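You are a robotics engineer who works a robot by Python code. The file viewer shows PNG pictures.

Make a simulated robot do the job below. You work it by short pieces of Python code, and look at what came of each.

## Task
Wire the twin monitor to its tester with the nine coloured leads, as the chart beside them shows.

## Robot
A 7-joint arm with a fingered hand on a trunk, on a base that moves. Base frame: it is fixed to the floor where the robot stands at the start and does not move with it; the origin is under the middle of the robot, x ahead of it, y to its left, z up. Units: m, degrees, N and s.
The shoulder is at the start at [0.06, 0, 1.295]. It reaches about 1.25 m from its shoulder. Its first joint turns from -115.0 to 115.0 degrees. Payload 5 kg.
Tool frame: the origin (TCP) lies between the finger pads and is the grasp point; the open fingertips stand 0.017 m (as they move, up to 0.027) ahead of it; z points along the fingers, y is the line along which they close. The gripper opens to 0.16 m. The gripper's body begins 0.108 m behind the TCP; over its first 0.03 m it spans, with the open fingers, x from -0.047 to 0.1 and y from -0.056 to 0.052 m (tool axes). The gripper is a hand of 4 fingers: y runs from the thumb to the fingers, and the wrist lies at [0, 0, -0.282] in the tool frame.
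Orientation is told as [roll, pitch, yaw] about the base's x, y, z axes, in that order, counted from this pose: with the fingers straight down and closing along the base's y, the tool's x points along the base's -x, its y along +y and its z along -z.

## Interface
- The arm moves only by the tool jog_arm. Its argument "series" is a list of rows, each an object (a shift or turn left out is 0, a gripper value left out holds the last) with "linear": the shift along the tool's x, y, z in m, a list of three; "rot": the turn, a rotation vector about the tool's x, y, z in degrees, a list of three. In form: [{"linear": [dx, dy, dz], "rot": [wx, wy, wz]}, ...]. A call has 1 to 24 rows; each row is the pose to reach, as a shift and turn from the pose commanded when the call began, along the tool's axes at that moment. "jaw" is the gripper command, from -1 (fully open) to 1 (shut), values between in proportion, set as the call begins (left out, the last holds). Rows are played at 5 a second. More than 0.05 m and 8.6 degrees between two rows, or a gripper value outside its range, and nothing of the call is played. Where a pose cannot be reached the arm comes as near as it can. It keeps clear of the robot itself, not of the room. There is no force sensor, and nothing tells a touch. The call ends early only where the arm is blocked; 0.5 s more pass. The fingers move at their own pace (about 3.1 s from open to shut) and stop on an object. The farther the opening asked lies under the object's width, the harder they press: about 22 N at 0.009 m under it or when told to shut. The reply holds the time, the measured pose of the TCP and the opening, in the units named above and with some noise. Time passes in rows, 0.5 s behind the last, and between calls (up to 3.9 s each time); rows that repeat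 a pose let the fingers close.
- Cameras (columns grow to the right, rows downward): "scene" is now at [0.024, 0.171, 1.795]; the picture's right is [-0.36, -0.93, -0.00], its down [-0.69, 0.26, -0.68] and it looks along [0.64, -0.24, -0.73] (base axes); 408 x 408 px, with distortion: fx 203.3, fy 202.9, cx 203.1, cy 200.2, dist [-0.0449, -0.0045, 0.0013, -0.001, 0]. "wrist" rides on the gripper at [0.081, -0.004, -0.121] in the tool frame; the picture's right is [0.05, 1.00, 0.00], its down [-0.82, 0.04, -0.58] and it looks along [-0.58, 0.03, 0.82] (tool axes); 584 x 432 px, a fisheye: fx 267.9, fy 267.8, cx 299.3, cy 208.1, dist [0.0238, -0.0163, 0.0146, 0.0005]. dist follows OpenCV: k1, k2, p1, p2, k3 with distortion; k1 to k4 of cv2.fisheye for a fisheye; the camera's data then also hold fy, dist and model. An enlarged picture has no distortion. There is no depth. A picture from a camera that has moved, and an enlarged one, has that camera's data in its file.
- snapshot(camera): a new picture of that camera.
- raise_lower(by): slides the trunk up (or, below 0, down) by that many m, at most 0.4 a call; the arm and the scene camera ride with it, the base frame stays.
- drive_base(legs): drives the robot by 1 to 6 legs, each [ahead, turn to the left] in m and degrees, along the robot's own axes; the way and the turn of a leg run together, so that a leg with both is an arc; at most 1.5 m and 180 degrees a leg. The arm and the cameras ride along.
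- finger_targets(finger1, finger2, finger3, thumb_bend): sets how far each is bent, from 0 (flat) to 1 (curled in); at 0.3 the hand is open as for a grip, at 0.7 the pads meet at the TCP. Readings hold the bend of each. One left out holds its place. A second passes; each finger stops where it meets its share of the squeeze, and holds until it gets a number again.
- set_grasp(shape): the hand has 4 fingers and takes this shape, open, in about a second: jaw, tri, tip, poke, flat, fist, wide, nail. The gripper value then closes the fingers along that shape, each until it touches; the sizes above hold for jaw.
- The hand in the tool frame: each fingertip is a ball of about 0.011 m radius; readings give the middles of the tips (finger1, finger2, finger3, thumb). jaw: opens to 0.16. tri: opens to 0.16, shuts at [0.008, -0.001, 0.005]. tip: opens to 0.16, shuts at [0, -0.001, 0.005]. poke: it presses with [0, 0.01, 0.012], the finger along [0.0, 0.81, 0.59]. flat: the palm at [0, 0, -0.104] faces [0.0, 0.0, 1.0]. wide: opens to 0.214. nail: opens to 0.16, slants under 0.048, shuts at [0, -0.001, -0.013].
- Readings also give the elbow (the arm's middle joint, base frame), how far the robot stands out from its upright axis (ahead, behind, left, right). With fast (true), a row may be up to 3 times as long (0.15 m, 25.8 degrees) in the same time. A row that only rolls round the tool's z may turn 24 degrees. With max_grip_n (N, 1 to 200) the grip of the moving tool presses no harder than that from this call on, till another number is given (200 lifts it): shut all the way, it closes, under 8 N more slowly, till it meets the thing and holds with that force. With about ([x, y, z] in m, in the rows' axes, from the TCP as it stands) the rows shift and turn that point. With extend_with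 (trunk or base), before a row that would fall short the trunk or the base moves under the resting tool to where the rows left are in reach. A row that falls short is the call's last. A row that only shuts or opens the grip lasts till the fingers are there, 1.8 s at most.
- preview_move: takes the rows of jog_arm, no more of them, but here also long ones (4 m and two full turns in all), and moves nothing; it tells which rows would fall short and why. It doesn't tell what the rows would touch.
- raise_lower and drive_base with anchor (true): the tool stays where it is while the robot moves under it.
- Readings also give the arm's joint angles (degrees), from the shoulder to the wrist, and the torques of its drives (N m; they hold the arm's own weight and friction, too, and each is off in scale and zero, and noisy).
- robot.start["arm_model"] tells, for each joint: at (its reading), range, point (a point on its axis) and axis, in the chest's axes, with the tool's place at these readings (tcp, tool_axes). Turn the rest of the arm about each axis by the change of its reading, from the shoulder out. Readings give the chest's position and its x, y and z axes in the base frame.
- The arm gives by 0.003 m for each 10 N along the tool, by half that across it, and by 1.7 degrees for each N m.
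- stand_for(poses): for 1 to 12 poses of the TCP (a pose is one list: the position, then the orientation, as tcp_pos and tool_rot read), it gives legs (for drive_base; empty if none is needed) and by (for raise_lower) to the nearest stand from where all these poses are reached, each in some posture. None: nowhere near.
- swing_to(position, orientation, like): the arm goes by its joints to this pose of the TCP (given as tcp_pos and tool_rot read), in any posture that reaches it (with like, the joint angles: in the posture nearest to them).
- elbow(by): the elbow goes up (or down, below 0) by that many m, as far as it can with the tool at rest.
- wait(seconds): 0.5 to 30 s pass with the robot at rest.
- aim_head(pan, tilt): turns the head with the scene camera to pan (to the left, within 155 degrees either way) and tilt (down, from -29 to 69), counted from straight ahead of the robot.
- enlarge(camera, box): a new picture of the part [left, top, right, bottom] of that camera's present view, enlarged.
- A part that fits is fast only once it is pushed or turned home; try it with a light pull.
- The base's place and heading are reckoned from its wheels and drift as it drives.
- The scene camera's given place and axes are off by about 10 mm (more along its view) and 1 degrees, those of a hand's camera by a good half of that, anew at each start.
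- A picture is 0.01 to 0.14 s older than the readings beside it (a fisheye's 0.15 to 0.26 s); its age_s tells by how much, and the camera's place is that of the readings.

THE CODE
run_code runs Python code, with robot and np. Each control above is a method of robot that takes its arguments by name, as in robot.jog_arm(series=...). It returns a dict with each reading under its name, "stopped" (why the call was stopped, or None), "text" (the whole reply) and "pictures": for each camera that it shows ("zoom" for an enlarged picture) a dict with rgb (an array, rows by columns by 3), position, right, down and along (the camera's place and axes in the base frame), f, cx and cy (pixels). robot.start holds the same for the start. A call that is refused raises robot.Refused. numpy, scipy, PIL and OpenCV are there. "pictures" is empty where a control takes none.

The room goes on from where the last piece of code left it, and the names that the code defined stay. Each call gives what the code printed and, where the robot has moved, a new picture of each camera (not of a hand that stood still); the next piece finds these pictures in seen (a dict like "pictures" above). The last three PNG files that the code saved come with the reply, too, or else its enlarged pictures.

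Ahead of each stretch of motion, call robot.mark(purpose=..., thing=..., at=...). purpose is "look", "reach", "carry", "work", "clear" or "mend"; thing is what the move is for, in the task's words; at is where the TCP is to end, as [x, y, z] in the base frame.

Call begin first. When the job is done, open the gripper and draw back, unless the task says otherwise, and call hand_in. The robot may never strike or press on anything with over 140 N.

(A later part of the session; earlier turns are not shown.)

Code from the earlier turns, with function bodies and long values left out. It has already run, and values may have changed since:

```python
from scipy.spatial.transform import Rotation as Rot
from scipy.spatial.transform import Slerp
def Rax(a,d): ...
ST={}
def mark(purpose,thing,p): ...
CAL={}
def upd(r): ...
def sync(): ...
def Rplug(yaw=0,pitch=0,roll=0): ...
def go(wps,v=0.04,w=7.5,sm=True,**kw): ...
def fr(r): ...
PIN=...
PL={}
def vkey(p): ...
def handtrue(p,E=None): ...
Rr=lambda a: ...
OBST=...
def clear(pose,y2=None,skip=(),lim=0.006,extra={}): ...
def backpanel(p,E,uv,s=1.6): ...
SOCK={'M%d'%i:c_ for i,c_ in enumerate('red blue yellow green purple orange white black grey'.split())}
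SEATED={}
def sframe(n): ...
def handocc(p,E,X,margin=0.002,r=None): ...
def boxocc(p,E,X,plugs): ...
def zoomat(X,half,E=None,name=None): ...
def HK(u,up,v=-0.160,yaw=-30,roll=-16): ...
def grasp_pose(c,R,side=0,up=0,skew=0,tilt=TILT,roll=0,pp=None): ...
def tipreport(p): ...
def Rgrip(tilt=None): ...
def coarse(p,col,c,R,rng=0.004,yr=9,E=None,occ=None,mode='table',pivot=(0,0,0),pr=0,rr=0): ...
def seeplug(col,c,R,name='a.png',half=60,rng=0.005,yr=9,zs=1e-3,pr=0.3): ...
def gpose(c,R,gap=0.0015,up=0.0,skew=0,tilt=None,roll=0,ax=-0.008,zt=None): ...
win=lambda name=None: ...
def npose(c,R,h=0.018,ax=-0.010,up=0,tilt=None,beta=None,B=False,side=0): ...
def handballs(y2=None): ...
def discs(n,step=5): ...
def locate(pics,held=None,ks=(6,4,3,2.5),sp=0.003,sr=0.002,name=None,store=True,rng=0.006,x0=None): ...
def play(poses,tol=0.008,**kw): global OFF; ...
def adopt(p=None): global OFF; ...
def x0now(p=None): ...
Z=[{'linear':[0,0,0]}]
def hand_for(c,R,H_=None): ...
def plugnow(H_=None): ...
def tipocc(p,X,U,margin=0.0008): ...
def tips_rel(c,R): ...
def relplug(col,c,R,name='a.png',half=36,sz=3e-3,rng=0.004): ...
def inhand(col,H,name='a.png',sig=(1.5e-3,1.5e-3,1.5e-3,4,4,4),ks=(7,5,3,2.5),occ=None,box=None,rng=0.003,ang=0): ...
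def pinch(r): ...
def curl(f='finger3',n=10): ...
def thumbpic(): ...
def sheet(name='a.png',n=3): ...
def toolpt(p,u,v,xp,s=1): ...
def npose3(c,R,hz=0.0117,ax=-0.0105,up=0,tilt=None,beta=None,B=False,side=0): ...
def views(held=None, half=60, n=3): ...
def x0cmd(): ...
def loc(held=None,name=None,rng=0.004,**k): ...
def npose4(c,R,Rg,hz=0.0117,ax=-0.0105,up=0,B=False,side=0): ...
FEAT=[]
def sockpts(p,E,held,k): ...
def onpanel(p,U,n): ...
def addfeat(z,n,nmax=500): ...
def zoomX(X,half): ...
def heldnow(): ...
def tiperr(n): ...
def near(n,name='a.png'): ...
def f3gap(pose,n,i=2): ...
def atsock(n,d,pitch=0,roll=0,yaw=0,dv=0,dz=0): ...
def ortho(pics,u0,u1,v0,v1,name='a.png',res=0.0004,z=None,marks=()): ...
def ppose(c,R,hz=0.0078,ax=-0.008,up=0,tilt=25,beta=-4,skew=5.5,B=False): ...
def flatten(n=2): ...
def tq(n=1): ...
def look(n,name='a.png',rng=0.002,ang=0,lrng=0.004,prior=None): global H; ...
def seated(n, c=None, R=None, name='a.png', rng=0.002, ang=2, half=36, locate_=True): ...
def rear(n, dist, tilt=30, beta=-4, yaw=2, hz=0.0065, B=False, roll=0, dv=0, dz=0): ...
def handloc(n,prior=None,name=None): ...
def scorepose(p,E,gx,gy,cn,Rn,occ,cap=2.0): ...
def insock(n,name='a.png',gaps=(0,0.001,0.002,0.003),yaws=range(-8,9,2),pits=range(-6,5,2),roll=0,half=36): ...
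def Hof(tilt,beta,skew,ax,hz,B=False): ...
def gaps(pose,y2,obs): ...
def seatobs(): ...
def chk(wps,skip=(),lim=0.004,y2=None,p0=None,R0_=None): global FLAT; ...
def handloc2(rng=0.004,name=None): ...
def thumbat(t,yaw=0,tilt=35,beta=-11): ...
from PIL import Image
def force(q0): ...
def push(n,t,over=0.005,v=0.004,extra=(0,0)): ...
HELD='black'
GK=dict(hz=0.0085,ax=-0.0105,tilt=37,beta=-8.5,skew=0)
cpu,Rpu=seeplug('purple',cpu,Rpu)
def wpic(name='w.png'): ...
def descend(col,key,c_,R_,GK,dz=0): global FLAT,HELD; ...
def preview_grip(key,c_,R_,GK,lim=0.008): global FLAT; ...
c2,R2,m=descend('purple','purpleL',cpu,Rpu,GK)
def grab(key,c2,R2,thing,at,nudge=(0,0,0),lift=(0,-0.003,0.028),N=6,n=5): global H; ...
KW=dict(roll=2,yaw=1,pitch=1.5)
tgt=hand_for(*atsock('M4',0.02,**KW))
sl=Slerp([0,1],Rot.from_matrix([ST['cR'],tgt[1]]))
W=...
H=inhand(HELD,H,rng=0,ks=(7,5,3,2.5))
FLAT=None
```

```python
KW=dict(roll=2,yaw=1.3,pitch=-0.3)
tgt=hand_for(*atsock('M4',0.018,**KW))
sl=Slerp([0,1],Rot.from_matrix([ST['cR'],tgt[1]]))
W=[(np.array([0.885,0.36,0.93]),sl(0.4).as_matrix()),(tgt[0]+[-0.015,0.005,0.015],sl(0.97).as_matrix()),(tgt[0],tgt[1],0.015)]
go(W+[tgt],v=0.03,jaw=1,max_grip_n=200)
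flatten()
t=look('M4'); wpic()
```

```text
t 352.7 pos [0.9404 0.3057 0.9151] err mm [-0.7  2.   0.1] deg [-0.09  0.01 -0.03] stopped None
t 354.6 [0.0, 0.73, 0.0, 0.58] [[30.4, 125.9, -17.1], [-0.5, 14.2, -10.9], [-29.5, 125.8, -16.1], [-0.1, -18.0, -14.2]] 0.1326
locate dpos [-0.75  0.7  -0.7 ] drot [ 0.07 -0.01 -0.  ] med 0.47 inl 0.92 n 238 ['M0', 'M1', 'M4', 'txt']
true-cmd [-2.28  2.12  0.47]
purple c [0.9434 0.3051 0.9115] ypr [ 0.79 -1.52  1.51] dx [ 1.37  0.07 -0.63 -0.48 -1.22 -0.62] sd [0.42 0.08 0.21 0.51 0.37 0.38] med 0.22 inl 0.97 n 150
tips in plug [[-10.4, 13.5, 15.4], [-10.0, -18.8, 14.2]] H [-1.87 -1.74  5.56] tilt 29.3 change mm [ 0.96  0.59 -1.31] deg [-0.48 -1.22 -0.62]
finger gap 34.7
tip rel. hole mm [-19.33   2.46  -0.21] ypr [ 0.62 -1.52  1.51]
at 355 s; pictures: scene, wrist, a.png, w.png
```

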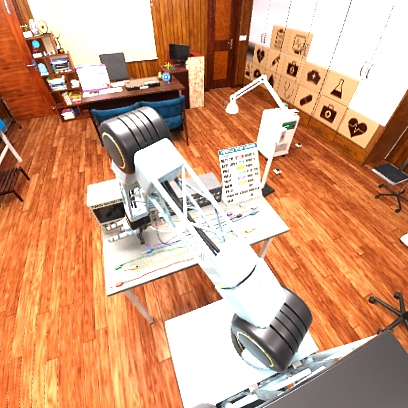

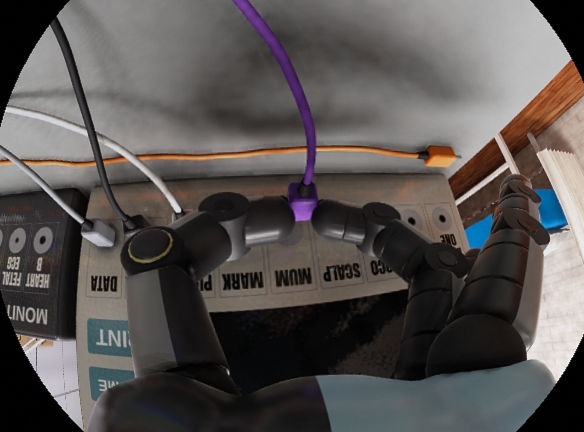

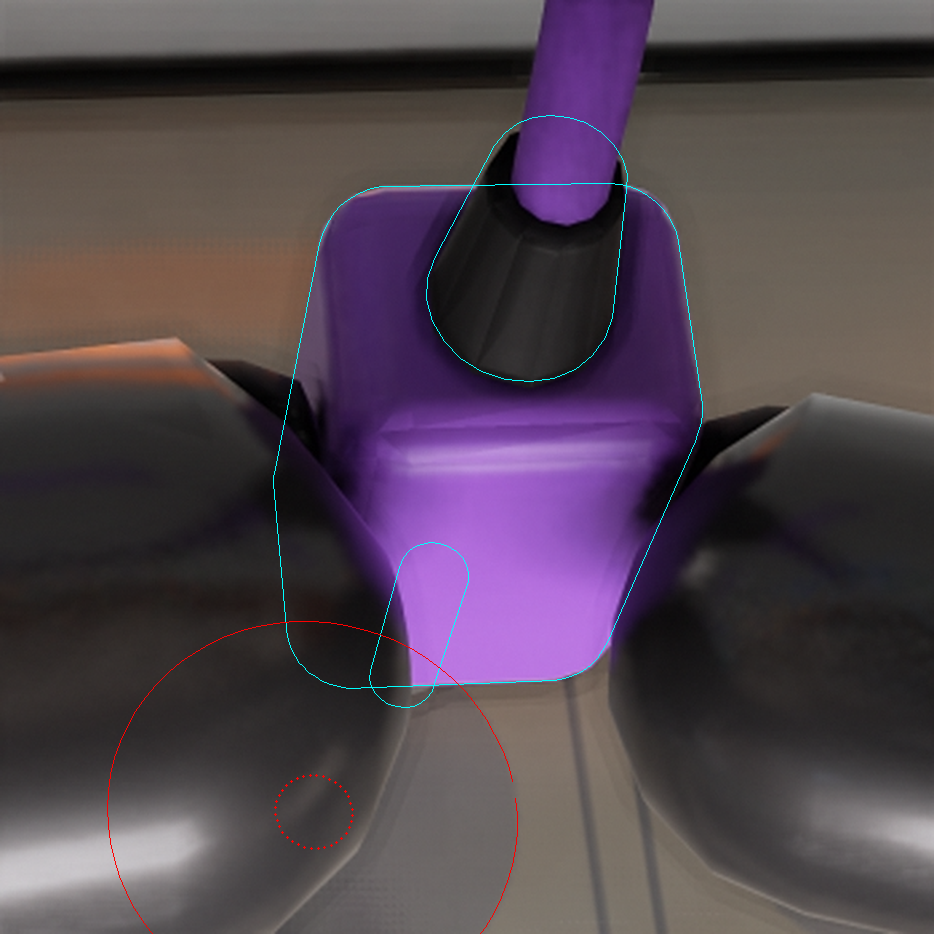

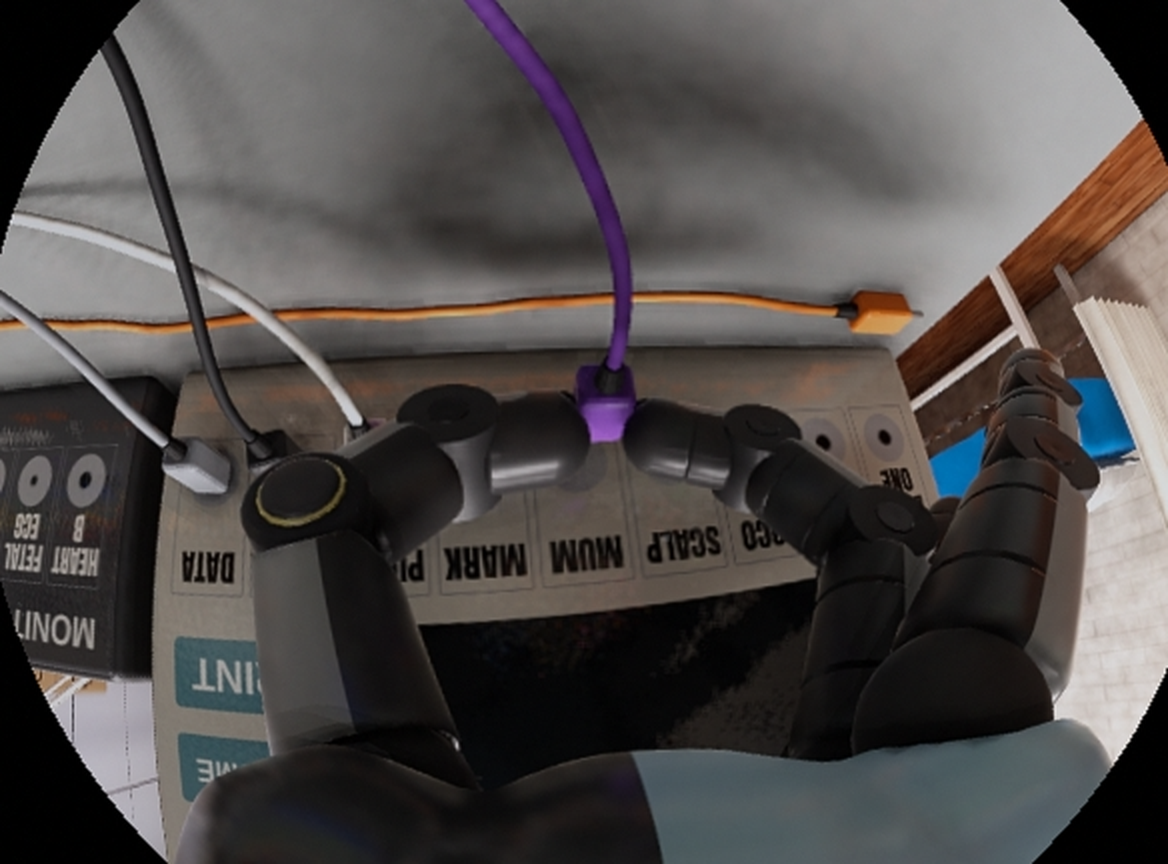

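```python
def txtzoom(n,half=50,dz=0.035): return zoomX((sframe(n)[0]+[0,0,dz])[None],half)
zs=[txtzoom('M5'),txtzoom('M8',45),zoomX(((sframe('M0')[0]+sframe('M1')[0])/2)[None],40),txtzoom('M4',45,0.01)]
locate(zs,held=heldnow(),x0=CAL['dv'][vkey(ST['pic'])],rng=0,name='a.png'); print('true-cmd',((handtrue(ST['pic'])[0]-ST['cp'])*1000).round(2)); tiperr('M4')
addfeat(txtzoom('M4',40,0.04),'M4'); addfeat(txtzoom('M3',40,0.04),'M3'); print(len(FEAT))
```

```text
locate dpos [-0.83  0.41 -0.74] drot [ 0.08 -0.03  0.03] med 0.34 inl 0.92 n 437 ['M0', 'M1', 'M4', 'M8', 'txt']
true-cmd [-2.37  1.92  0.47]
tip rel. hole mm [-19.41   2.27  -0.21] ypr [ 0.66 -1.54  1.51]
features 500
features 500
4
at 355 s; pictures: a.png
```

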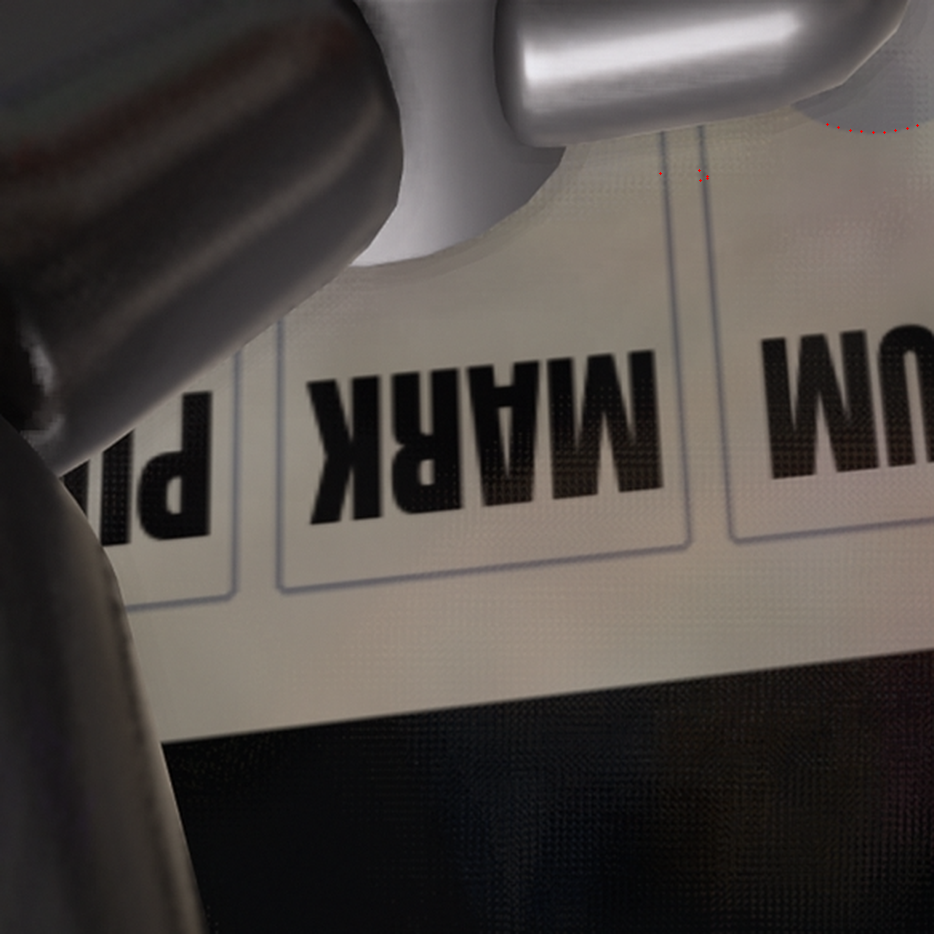

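```python
addfeat(txtzoom('M5',40,0.04),'M5',nmax=350)
adopt()
KW=dict(roll=1.5,yaw=0.8,pitch=-0.7)
home=hand_for(*atsock('M4',-0.014,**KW)); print('f3 at home',f3gap(home,'M4'))
tgt=hand_for(*atsock('M4',0.002,**KW))
mark('work','purple lead into MUM socket of the monitor',home[0])
go([tgt,tgt],v=0.012,sm=False)
t=look('M4',rng=0)
```

```text
features 350
f3 at home 1.1
t 355.7 pos [0.9574 0.3025 0.9142] err mm [ 1.2 -0.8 -2. ] deg [-0.27 -0.15 -0.11] stopped None
locate dpos [-1.14  0.94  1.01] drot [-0.   -0.04 -0.02] med 0.20 inl 0.96 n 1651 ['M0', 'M1', 'M2', 'M4', 'M7', 'M8', 'txt']
true-cmd [ 0.9  -0.52 -0.21]
purple c [0.9618 0.302  0.9119] ypr [ 0.75 -1.03  1.05] dx [ 0.09  0.01 -0.05 -0.17 -0.14 -0.08] sd [0.43 0.08 0.23 0.53 0.38 0.38] med 0.22 inl 0.97 n 150
tips in plug [[-10.5, 13.4, 15.5], [-10.1, -18.9, 14.2]] H [-1.93 -1.74  5.65] tilt 29.2 change mm [ 0.09  0.01 -0.05] deg [-0.17 -0.14 -0.08]
finger gap 16.0
tip rel. hole mm [-1.   -0.65 -0.08] ypr [ 0.59 -1.03  1.05]
at 356 s; pictures: scene, wrist, a.png
```

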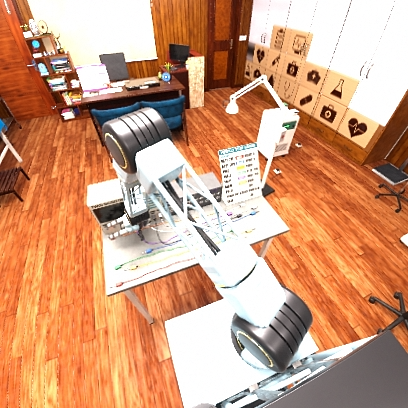

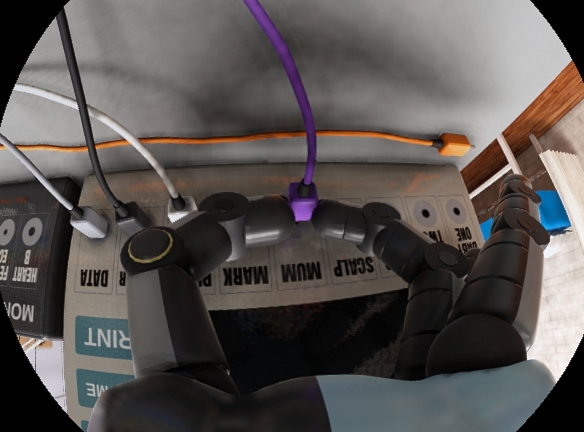

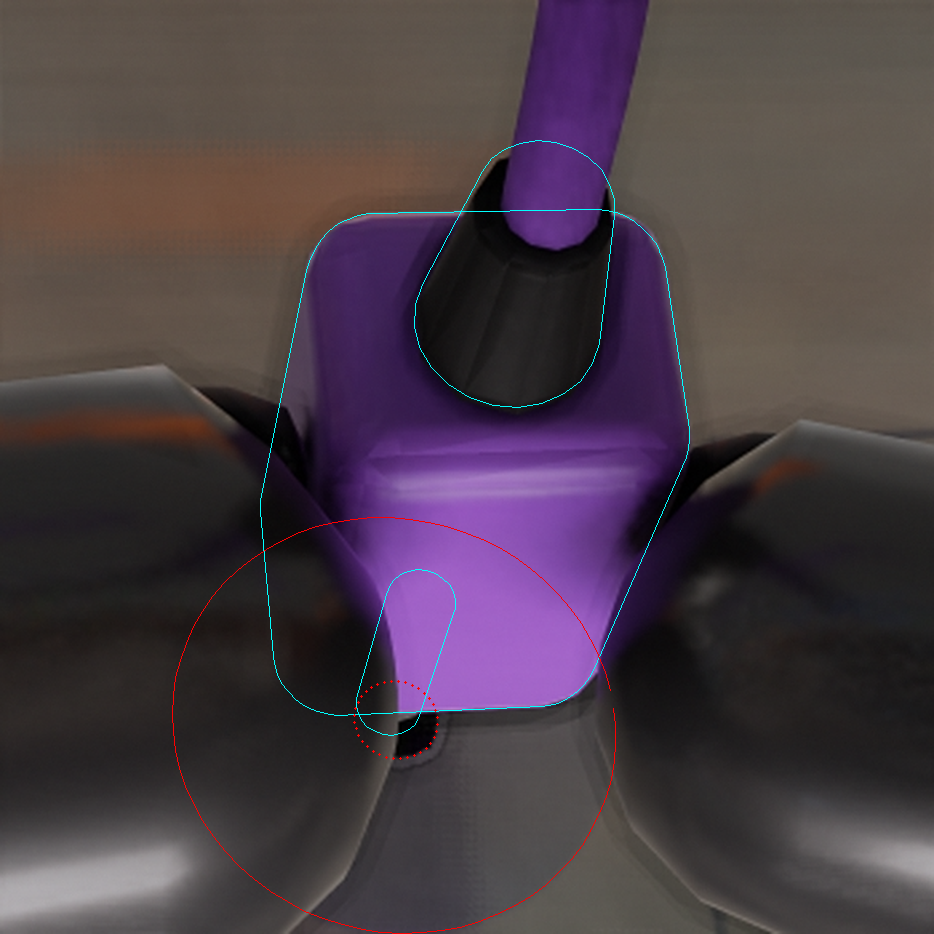

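```python
def push(n,t,over=0.0065,v=0.004,extra=(0,0),down=0.25):
    s,Rs=sframe(n); L=PIN[SOCK[n]][0]; p0=ST['cp'].copy(); R_=ST['cR'].copy(); a=max(0,min(0.001,-t[0]-0.001))
    p1=p0+Rs@np.array([a,-t[1]+extra[0],-t[2]+extra[1]]); ph=p1+Rs[:,0]*(-t[0]-a+L)
    p2=ph+Rs[:,0]*over-[0,0,down*over+0.0003]
    ST['q0']=tq(); ST['home']=ph; ST['h0']=handtrue(ST['pic'])[0]+(ph-p0)
    go([(p1,R_),(ph-[0,0,0.0003],R_,v),(p2,R_,v),(p2,R_)],sm=False,tol=0.016); force(ST['q0'])
def seatcheck(n,roll,name='a.png',prior=None,gaps=(0,0.0007,0.0015,0.003)):
    hp0=handtrue(ST['pic'])[0] if prior is None else prior
    handloc(n,prior=hp0); print('hand vs prior',((handtrue(ST['pic'])[0]-hp0)*1000).round(2))
    c1,R1=insock(n,name=name,gaps=gaps,yaws=range(-3,4,1),pits=range(-5,3,1),roll=roll); tips_rel(c1,R1); return c1,R1
push('M4',t)
c1,R1=seatcheck('M4',1,prior=ST['h0'])
```

```text
t 357.8 pos [0.9741 0.3037 0.913 ] err mm [-3.6 -0.4 -1.3] deg [-0.34 -0.05  0.04] stopped None
dtorque [ 2.72 -1.56 -1.57 -4.64  0.02 -1.4   0.03] F ~ 7.0 / 5.4 N
locate dpos [-0.64  0.1   0.4 ] drot [ 0.06 -0.08  0.1 ] med 0.28 inl 0.94 n 1654 ['M0', 'M1', 'M2', 'M4', 'M7', 'M8', 'txt']
true-cmd [-3.44 -0.55 -0.03]
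tips in plug: f2 [-8.8 12.7 13.3] th [ -8.2 -19.6  12.2] mid [-8.5 -3.5 12.7] f1 [-48.6 121.6  18.4]
hand vs prior [ 2.16 -0.01 -1.75]
purple c [0.972  0.3027 0.9109] ypr [ 0.46 -3.85 -0.27] dx [-1.8  -0.2   0.14 -1.25  1.16  0.29] sd [0.33 0.09 0.12 0.43 0.34 0.26] med 0.30 inl 0.93 n 184
M4 front face gap 4.79 lat -0.25 -0.60 ypr [ 0.3 -3.8 -0.3]
tips in plug: f2 [-2.9 13.  15.1] th [ -2.7 -19.4  13.8] mid [-2.8 -3.2 14.5] f1 [-41.7 122.1  23.3]
at 358 s; pictures: scene, wrist, a.png
```

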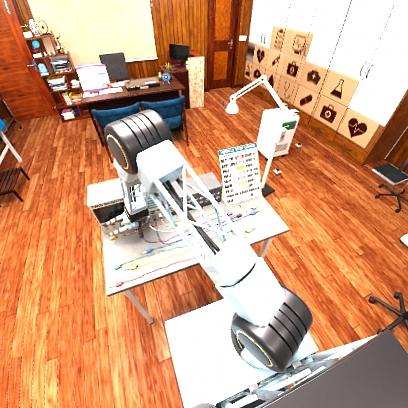

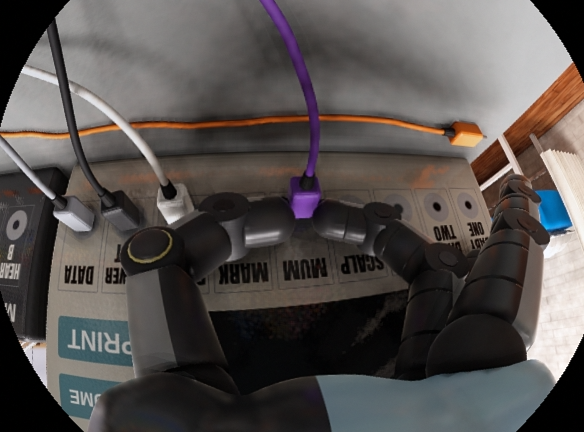

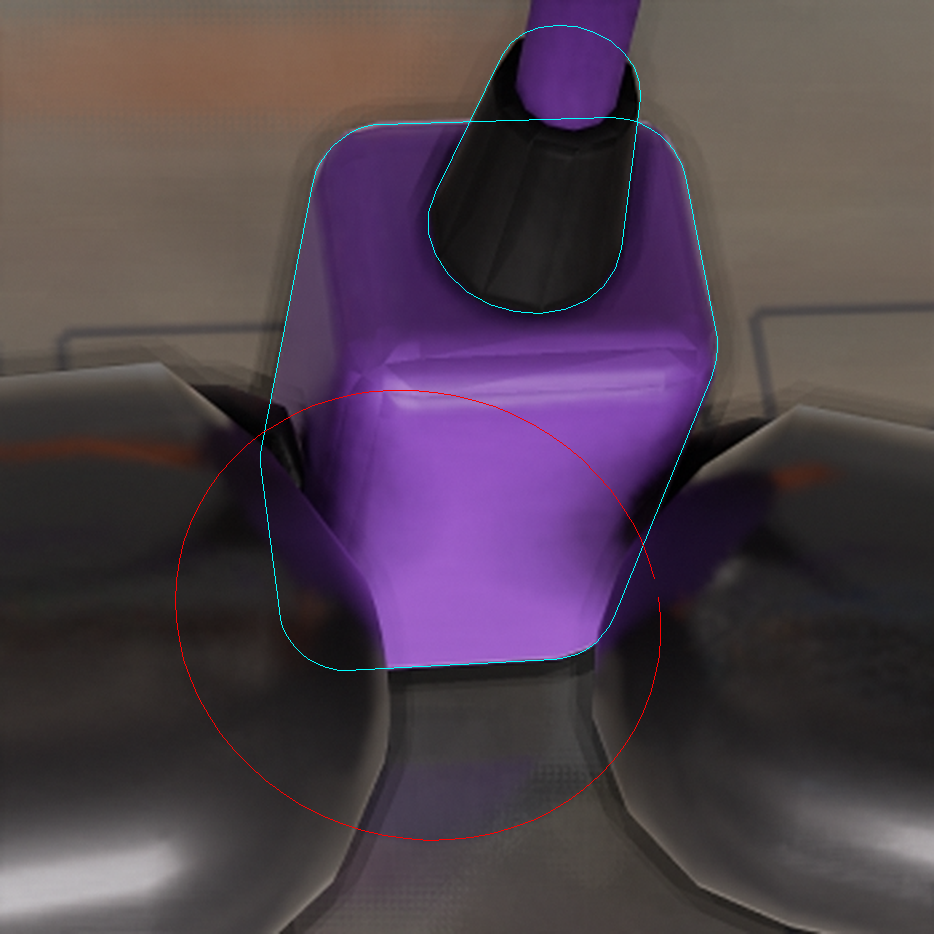

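```python
hp,hR=handtrue(ST['pic']); Rs=sframe('M4')[1]
Rg=Rs@Rplug(0.3,0,-1.5)
cg=c1+R1@np.array([-0.0095,0,0])+[0.0095,0,0]
g=ppose(cg,Rg,hz=0.0045,ax=-0.0095,tilt=38,beta=-4,skew=0)
FLAT=True; obs={k:v for k,v in seatobs().items() if k[:2]=='M6'}|{k:OBST[k] for k in ('monitor',)}
print(gaps(g,0.023,obs)); print(gaps((g[0]+[0.0048,0,0.001],g[1]),0.016,obs)); FLAT=None
mark('mend','purple lead, grip anew to press it home',g[0])
off=hp-ST['cp']; print(off)
pn=ST['cp']+[-0.0034,-0.0003,0.0005]
go([(pn,ST['cR'])]*2,sm=False,jaw=0.675); fr(ST['r'])
c1,R1=seatcheck('M4',0,gaps=(0.003,0.004,0.005,0.006))
```

```text
M6 th.1   7.4 | M6tail th.1  10.3 | monitor f3.0   2.1
M6 th.1  10.7 | M6tail th.1  14.6 | monitor f3.0  -2.7
[-0.0034 -0.0006 -0.    ]
t 358.7 pos [0.9753 0.3043 0.9142] err mm [ 0.9  0.6 -0.6] deg [-0.28 -0.17 -0.01] stopped None
t 358.7 [0.0, 0.72, 0.0, 0.56] [[30.4, 125.9, -17.1], [0.5, 17.2, -11.0], [-30.0, 128.7, -19.1], [0.2, -19.0, -13.9]] 0.0128
locate dpos [-1.49 -0.26  0.04] drot [ 0.05 -0.1  -0.09] med 0.26 inl 0.94 n 1476 ['M0', 'M1', 'M2', 'M4', 'M6', 'M7', 'M8', 'txt']
true-cmd [ 1.63 -0.01  0.07]
tips in plug: f2 [-8.2 15.9 13.9] th [ -6.2 -20.3  11.5] mid [-7.2 -2.2 12.7] f1 [-46.6 121.9  18.9]
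hand vs prior [-0.1  0.   0. ]
purple c [0.9718 0.3027 0.9115] ypr [ 0.79 -2.29 -0.56] dx [-1.99 -0.11  0.11 -0.52  1.71  0.64] sd [0.27 0.07 0.09 0.38 0.28 0.16] med 0.31 inl 0.97 n 235
M4 front face gap 4.98 lat -0.20 -0.37 ypr [ 0.6 -2.3 -0.6]
tips in plug: f2 [-2.5 16.1 15.1] th [ -1.  -20.   12.3] mid [-1.7 -2.  13.7] f1 [-39.5 122.5  22.6]
at 359 s; pictures: scene, wrist, a.png
```

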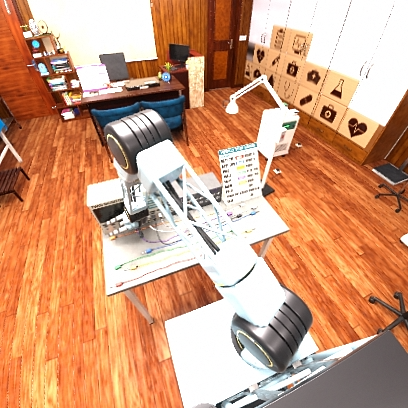

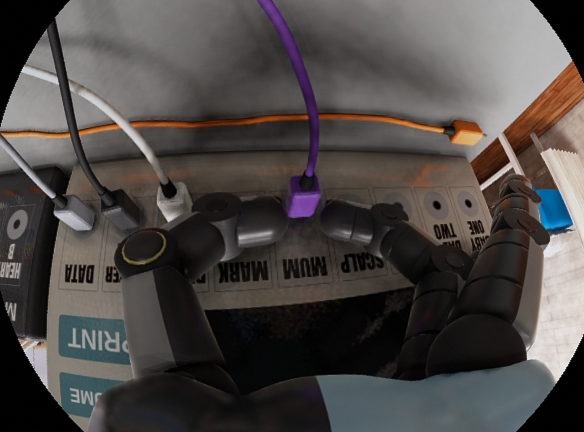

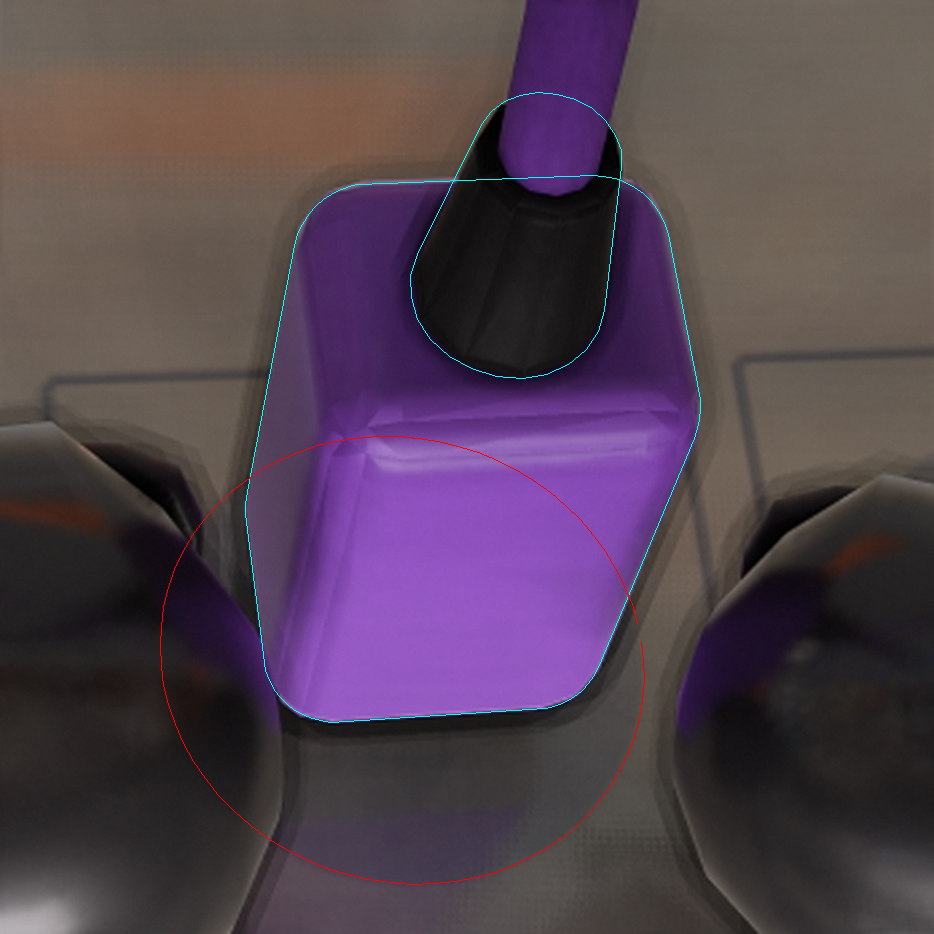

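```python
adopt()
Rg=Rs@Rplug(0.5,0,-1.0)
cg=c1+R1@np.array([-0.01,0,0])+[0.01,0,0]
g=ppose(cg,Rg,hz=0.0045,ax=-0.010,tilt=43,beta=-4.5,skew=0)
FLAT=True; print(gaps(g,0.023,obs)); print(gaps((g[0]+[0.005,0,0.001],g[1]),0.016,obs)); FLAT=None
go([(g[0]+[0,0,0.005],g[1],0.008),g,g],sm=False)
handloc('M4'); c1,R1=insock('M4',gaps=(0.004,0.005,0.006),yaws=range(-1,3),pits=range(-4,1),roll=0); tips_rel(c1,R1); fr(ST['r'])
```

```text
M6 th.1   7.3 | M6tail th.1   9.4 | monitor f3.0   6.5
M6 th.1  10.3 | M6tail th.1  13.3 | monitor f3.0   1.5
t 360.1 pos [0.9681 0.3044 0.9073] err mm [-2.1 -0.   0.8] deg [ 0.13  0.28 -0.04] stopped None
locate dpos [ 1.25 -1.3  -0.34] drot [0.17 0.04 0.02] med 0.24 inl 0.95 n 1493 ['M0', 'M1', 'M2', 'M4', 'txt']
true-cmd [-0.89 -1.18  0.4 ]
tips in plug: f2 [-17.   23.5   4.3] th [-14.5 -26.6   2.6] mid [-15.8  -1.5   3.4] f1 [-47.1 123.3  -9.2]
purple c [0.9717 0.3026 0.9116] ypr [ 0.79 -1.94 -0.43] dx [ 0.89 -0.18 -0.04 -0.43 -0.94 -0.38] sd [0.3  0.04 0.04 0.26 0.16 0.13] med 0.28 inl 0.94 n 305
M4 front face gap 5.10 lat -0.27 -0.36 ypr [ 0.6 -1.9 -0.4]
tips in plug: f2 [-11.5  24.1   5.7] th [ -9.6 -26.1   3.5] mid [-10.5  -1.    4.6] f1 [-40.9 124.2  -6.1]
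t 360.1 [0.01, 0.69, 0.01, 0.54] [[29.9, 125.0, -14.8], [0.1, 24.3, -11.9], [-29.5, 126.3, -15.9], [0.1, -25.9, -12.7]] 0.0268
at 360 s; pictures: scene, wrist, a.png
```

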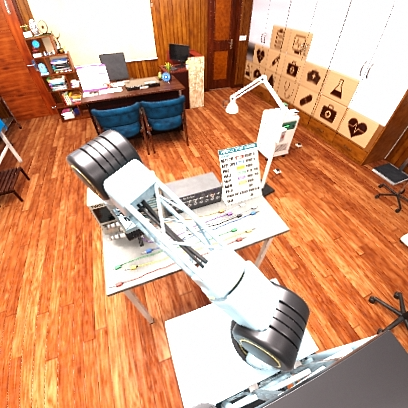

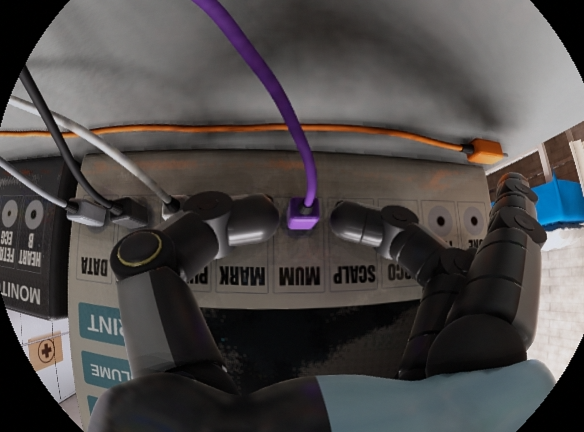

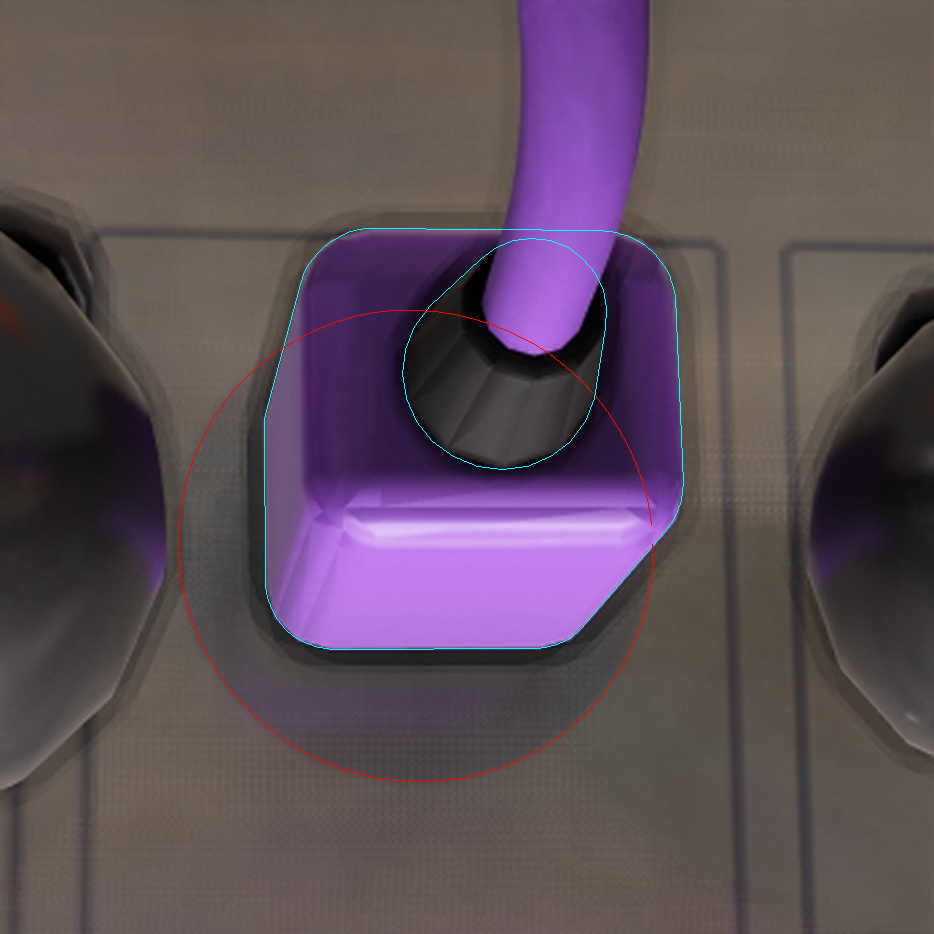

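```python
r=upd(robot.jog_arm(series=Z*3,jaw=0.915,max_grip_n=200)); fr(r)
sync(); wpic()
```

```text
t 361.9 [0.19, 0.73, 0.14, 0.57] [[30.6, 105.0, 0.5], [0.3, 13.3, -12.3], [-30.1, 110.2, -3.0], [-0.1, -19.4, -14.1]] 0.0103
at 362 s; pictures: scene, wrist, w.png
```

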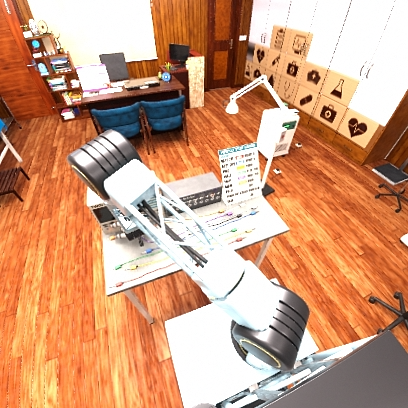

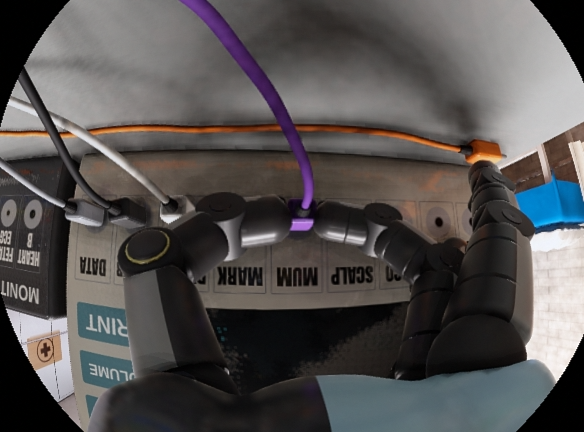

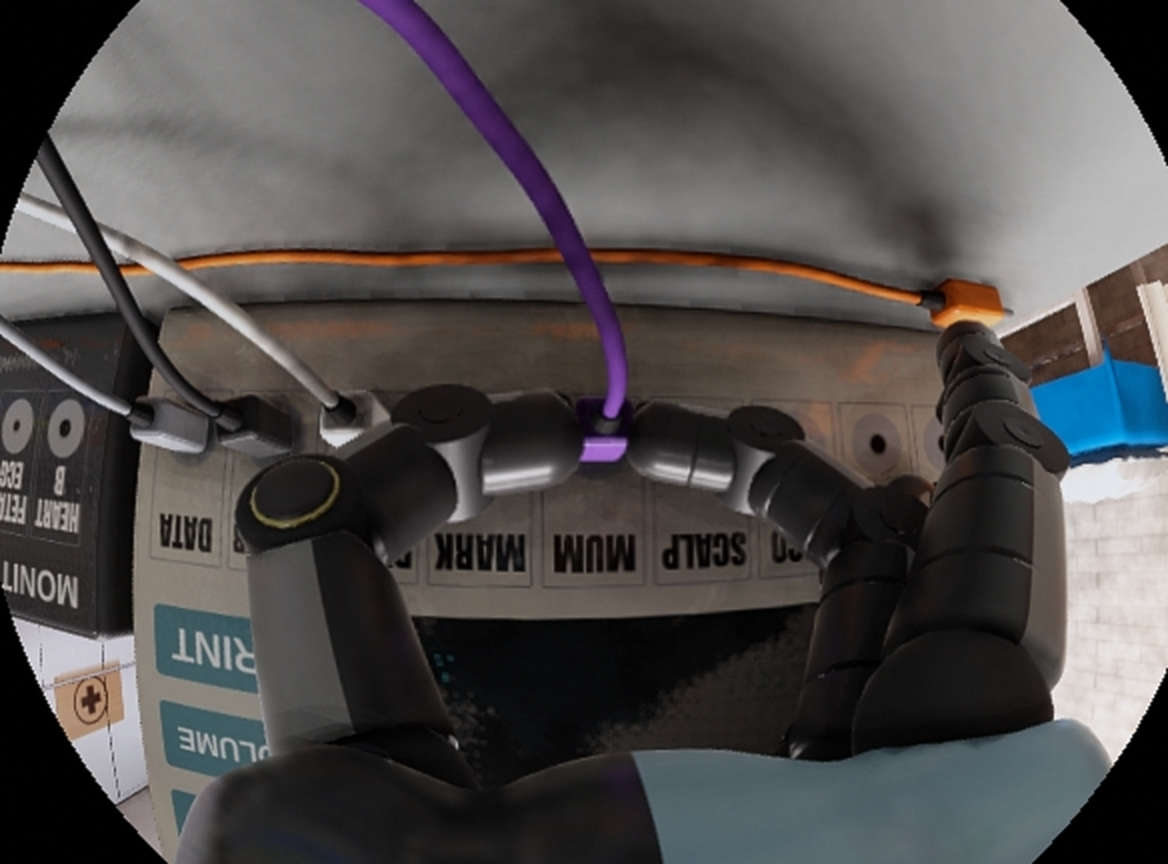

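```python
flatten()
sync(); q0=ST['q0']=tq(); h0=handtrue(ST['pic'])[0]
mark('work','purple lead into MUM socket of the monitor',ST['cp']+[0.005,0,0])
pp=ST['cp']+[0.0051+0.0072,0.0002,-0.0003]
go([(pp,ST['cR'],0.004),(pp,ST['cR'])],sm=False,tol=0.016); force(q0); fr(ST['r'])
c1,R1=seatcheck('M4',0,prior=ST['cp']-[0.008,0,0])
```

```text
pinch changed
t 362.9 [0.02, 0.73, 0.02, 0.57] [[29.7, 124.6, -14.3], [0.2, 15.1, -11.2], [-30.9, 122.7, -12.5], [-0.1, -19.4, -14.1]] 0.1321
t 364.1 pos [0.9777 0.3032 0.9043] err mm [-4.9 -1.4 -1.9] deg [0.14 0.28 0.2 ] stopped None
dtorque [ 3.65 -1.82 -4.14 -5.9   0.25 -1.98  0.16] F ~ 8.9 / 7.6 N
t 364.1 [0.01, 0.73, 0.02, 0.57] [[29.8, 125.4, -15.9], [-0.2, 14.1, -13.6], [-30.9, 122.7, -12.5], [-0.2, -19.6, -14.8]] 0.1329
locate dpos [-1.9   0.89  1.23] drot [-0.06 -0.04 -0.08] med 0.24 inl 0.95 n 1444 ['M0', 'M1', 'M2', 'M4', 'txt']
true-cmd [-6.71 -0.78 -0.6 ]
tips in plug: f2 [-10.9  13.8   3.9] th [ -9.6 -19.8   3.4] mid [-10.2  -3.    3.6] f1 [-41.6 124.1 -10.2]
hand vs prior [ 1.29 -0.78 -0.6 ]
purple c [0.9767 0.3024 0.9121] ypr [ 1.62 -0.94 -0.33] dx [ 0.57 -0.09  0.03 -0.34  0.06 -0.55] sd [1.17 0.23 0.1  0.35 0.45 0.38] med 0.15 inl 0.92 n 139
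M4 front face gap 0.12 lat -0.26 -0.08 ypr [ 1.5 -0.9 -0.3]
tips in plug: f2 [-10.3  14.7   4.4] th [ -9.9 -19.    3.7] mid [-10.1  -2.2   4.1] f1 [-38.5 125.8  -8.5]
at 364 s; pictures: scene, wrist, a.png
```

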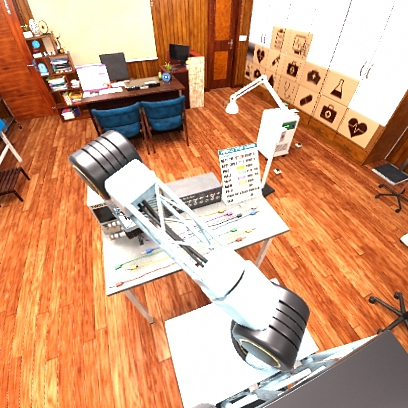

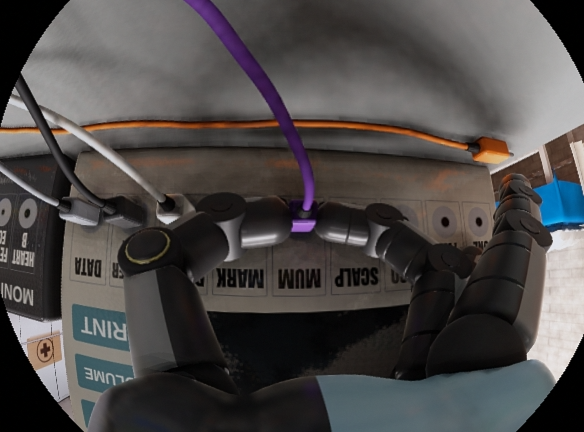

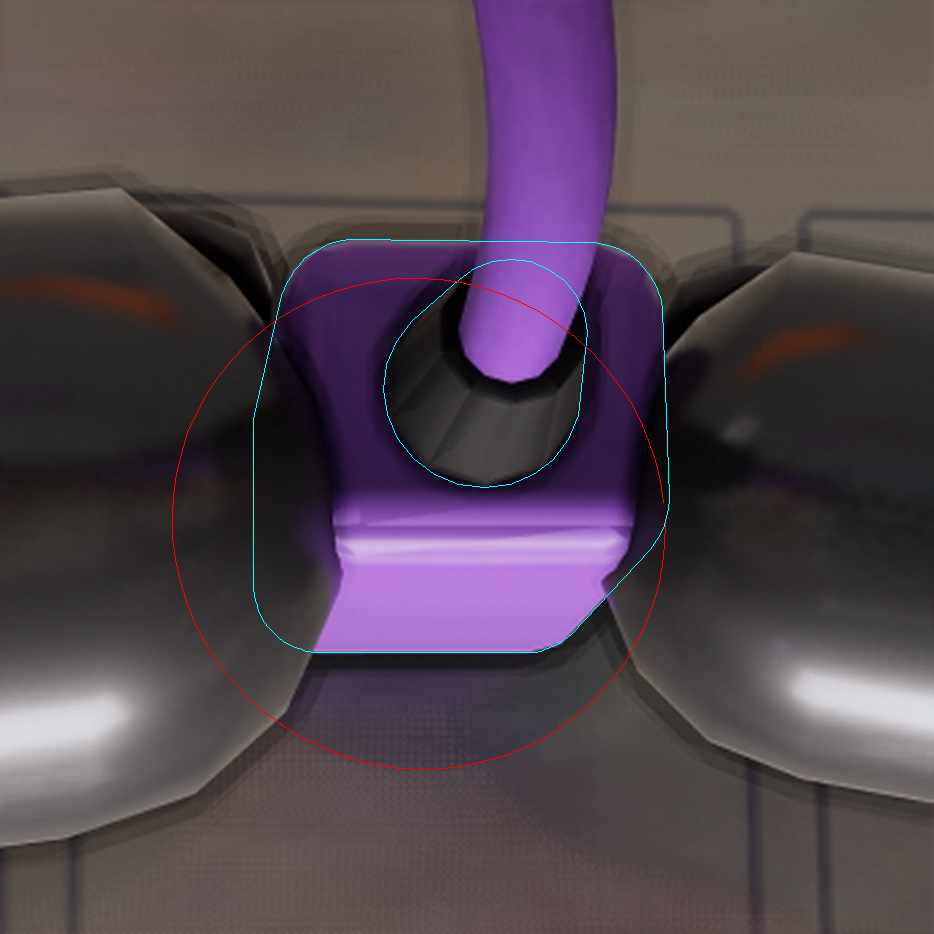

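```python
def pull(n,roll,thing,amt=0.0025,name='a.png'):
    hp0=handtrue(ST['pic'])[0]
    mark('work',thing+', light pull',hp0-[0.002,0,0])
    pp=np.array([hp0[0]-amt,(ST['cp'][1]+hp0[1])/2,(ST['cp'][2]+hp0[2])/2])
    go([(pp,ST['cR'],0.005),(pp,ST['cR'])],sm=False,tol=0.014); force(ST['q0'])
    return seatcheck(n,roll,name=name,prior=hp0,gaps=(0,0.0007,0.0015))
def release(n,roll,thing,jaw=0.675,name='a.png'):
    hp0=handtrue(ST['pic'])[0]; pn=ST['cp']+[0.7*(hp0[0]-ST['cp'][0]),0,0.0005]
    mark('clear',thing,pn+[-0.01,0,0.02])
    go([(pn,ST['cR'])]*3,sm=False,jaw=jaw); fr(ST['r'])
    c1,R1=seatcheck(n,roll,name=name,prior=hp0,gaps=(0,0.0007,0.0015)); SEATED[n]=(c1,R1); return c1,R1
c1,R1=pull('M4',0,'purple lead, monitor end',name='b.png')
```

```text
t 365.0 pos [0.9748 0.3023 0.9058] err mm [ 1.5 -1.9 -0.1] deg [ 0.04  0.36 -0.06] stopped None
dtorque [ 0.32  2.39 -0.93  3.36  0.14  1.24  0.02] F ~ -5.1 / -4.8 N
locate dpos [-0.77  0.77  0.1 ] drot [ 0.11 -0.01  0.  ] med 0.20 inl 0.95 n 1445 ['M0', 'M1', 'M2', 'M4', 'txt']
true-cmd [ 0.69 -1.04  0.02]
tips in plug: f2 [-11.3  13.9   3. ] th [-11.4 -20.5   3.7] mid [-11.3  -3.3   3.3] f1 [-43.  123.6  -9.6]
hand vs prior [-1.81 -0.65  0.33]
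purple c [0.9772 0.3023 0.9118] ypr [ 1.92 -1.74 -0.6 ] dx [ 0.45 -0.07 -0.03 -0.61 -0.74 -0.25] sd [1.15 0.21 0.1  0.36 0.45 0.34] med 0.23 inl 0.92 n 141
M4 front face gap -0.46 lat -0.27 -0.24 ypr [ 1.8 -1.7 -0.6]
tips in plug: f2 [-11.2  14.9   4.2] th [-12.3 -19.5   4.5] mid [-11.7  -2.3   4.3] f1 [-39.9 125.6  -6.4]
at 365 s; pictures: scene, wrist, b.png
```

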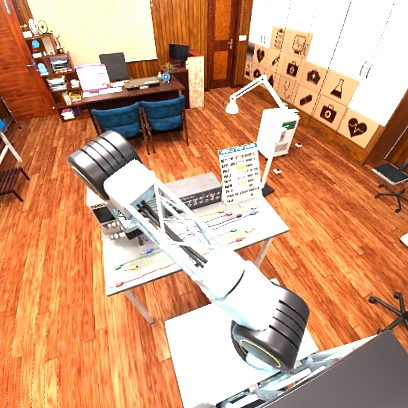

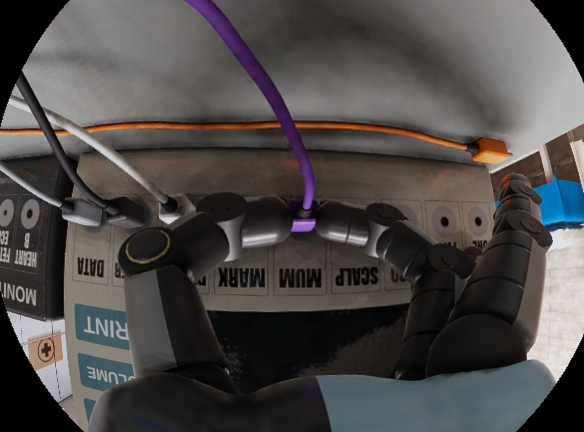

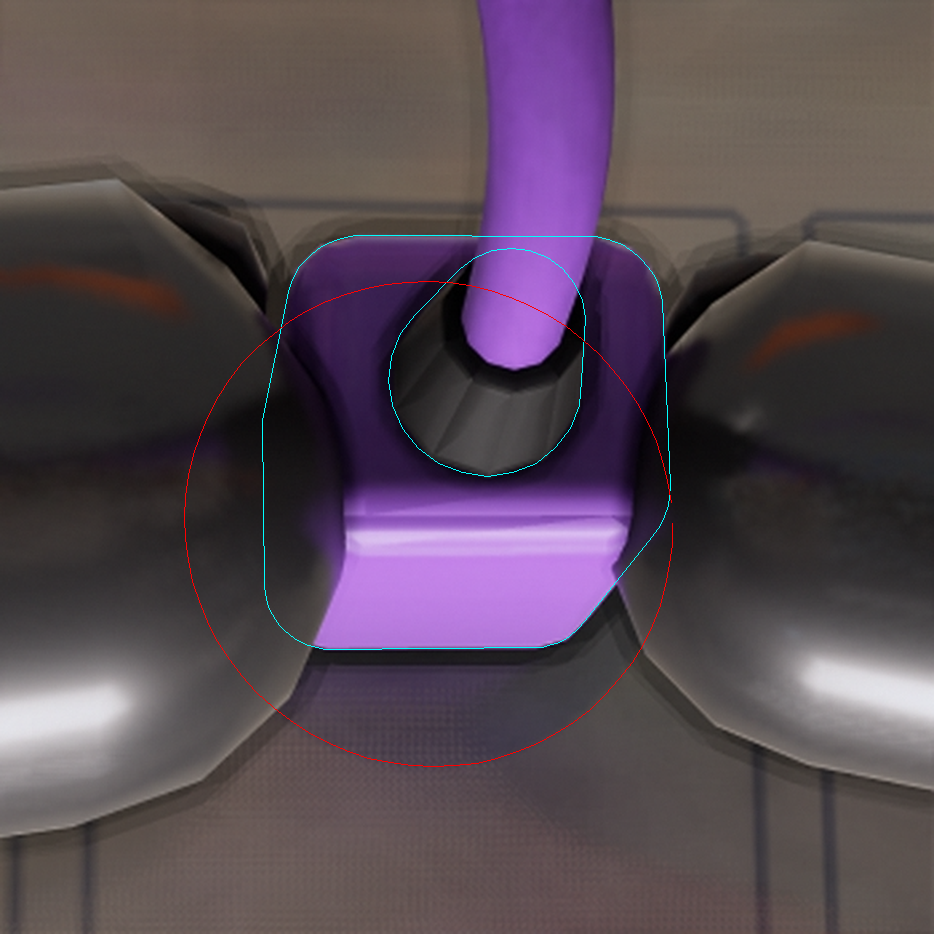

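```python
c1,R1=release('M4',0,'purple lead, monitor end')
sync(); c1,R1=seatcheck('M4',0,name='b.png',prior=handtrue(ST['pic'])[0] if False else None,gaps=(0,0.0007,0.0015,0.002))
```

```text
t 366.8 pos [0.973  0.3028 0.9064] err mm [-0.8 -1.4  0. ] deg [-0.01  0.33 -0.09] stopped None
t 366.8 [0.01, 0.68, 0.02, 0.54] [[30.0, 124.8, -15.8], [0.3, 24.6, -12.0], [-30.2, 124.4, -14.5], [0.6, -26.3, -14.5]] 0.0262
locate dpos [-0.82  0.54 -0.53] drot [ 0.08  0.02 -0.03] med 0.21 inl 0.94 n 1467 ['M0', 'M1', 'M2', 'M4', 'txt']
true-cmd [-1.65 -0.84 -0.54]
tips in plug: f2 [-14.4  24.    3.1] th [-13.3 -26.9   2.6] mid [-13.8  -1.4   2.8] f1 [-44.8 123.2 -10.1]
hand vs prior [-1.86  0.2  -0.07]
purple c [0.9767 0.3025 0.912 ] ypr [ 1.12 -1.26 -0.35] dx [-0.11 -0.19  0.   -0.35 -0.26 -0.05] sd [0.29 0.04 0.04 0.25 0.14 0.12] med 0.19 inl 0.96 n 298
M4 front face gap 0.10 lat -0.30 -0.15 ypr [ 1.  -1.3 -0.4]
tips in plug: f2 [-13.8  24.8   4. ] th [-13.5 -26.2   3.2] mid [-13.7  -0.7   3.6] f1 [-42.9 124.5  -7.9]
locate dpos [-0.83  0.56 -0.52] drot [ 0.08  0.02 -0.03] med 0.22 inl 0.94 n 1473 ['M0', 'M1', 'M2', 'M4', 'txt']
true-cmd [-1.66 -0.84 -0.54]
tips in plug: f2 [-14.4  24.    3.1] th [-13.3 -26.9   2.6] mid [-13.8  -1.4   2.8] f1 [-44.8 123.2 -10.1]
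hand vs prior [-0.01  0.   -0.  ]
purple c [0.9767 0.3025 0.912 ] ypr [ 1.11 -1.22 -0.39] dx [-0.1  -0.19 -0.01 -0.39 -0.22 -0.06] sd [0.3  0.03 0.04 0.25 0.14 0.12] med 0.19 inl 0.95 n 298
M4 front face gap 0.10 lat -0.30 -0.16 ypr [ 0.9 -1.2 -0.4]
tips in plug: f2 [-13.8  24.8   4. ] th [-13.5 -26.2   3.2] mid [-13.7  -0.7   3.6] f1 [-42.9 124.5  -7.9]
at 367 s; pictures: scene, wrist, a.png, b.png
```

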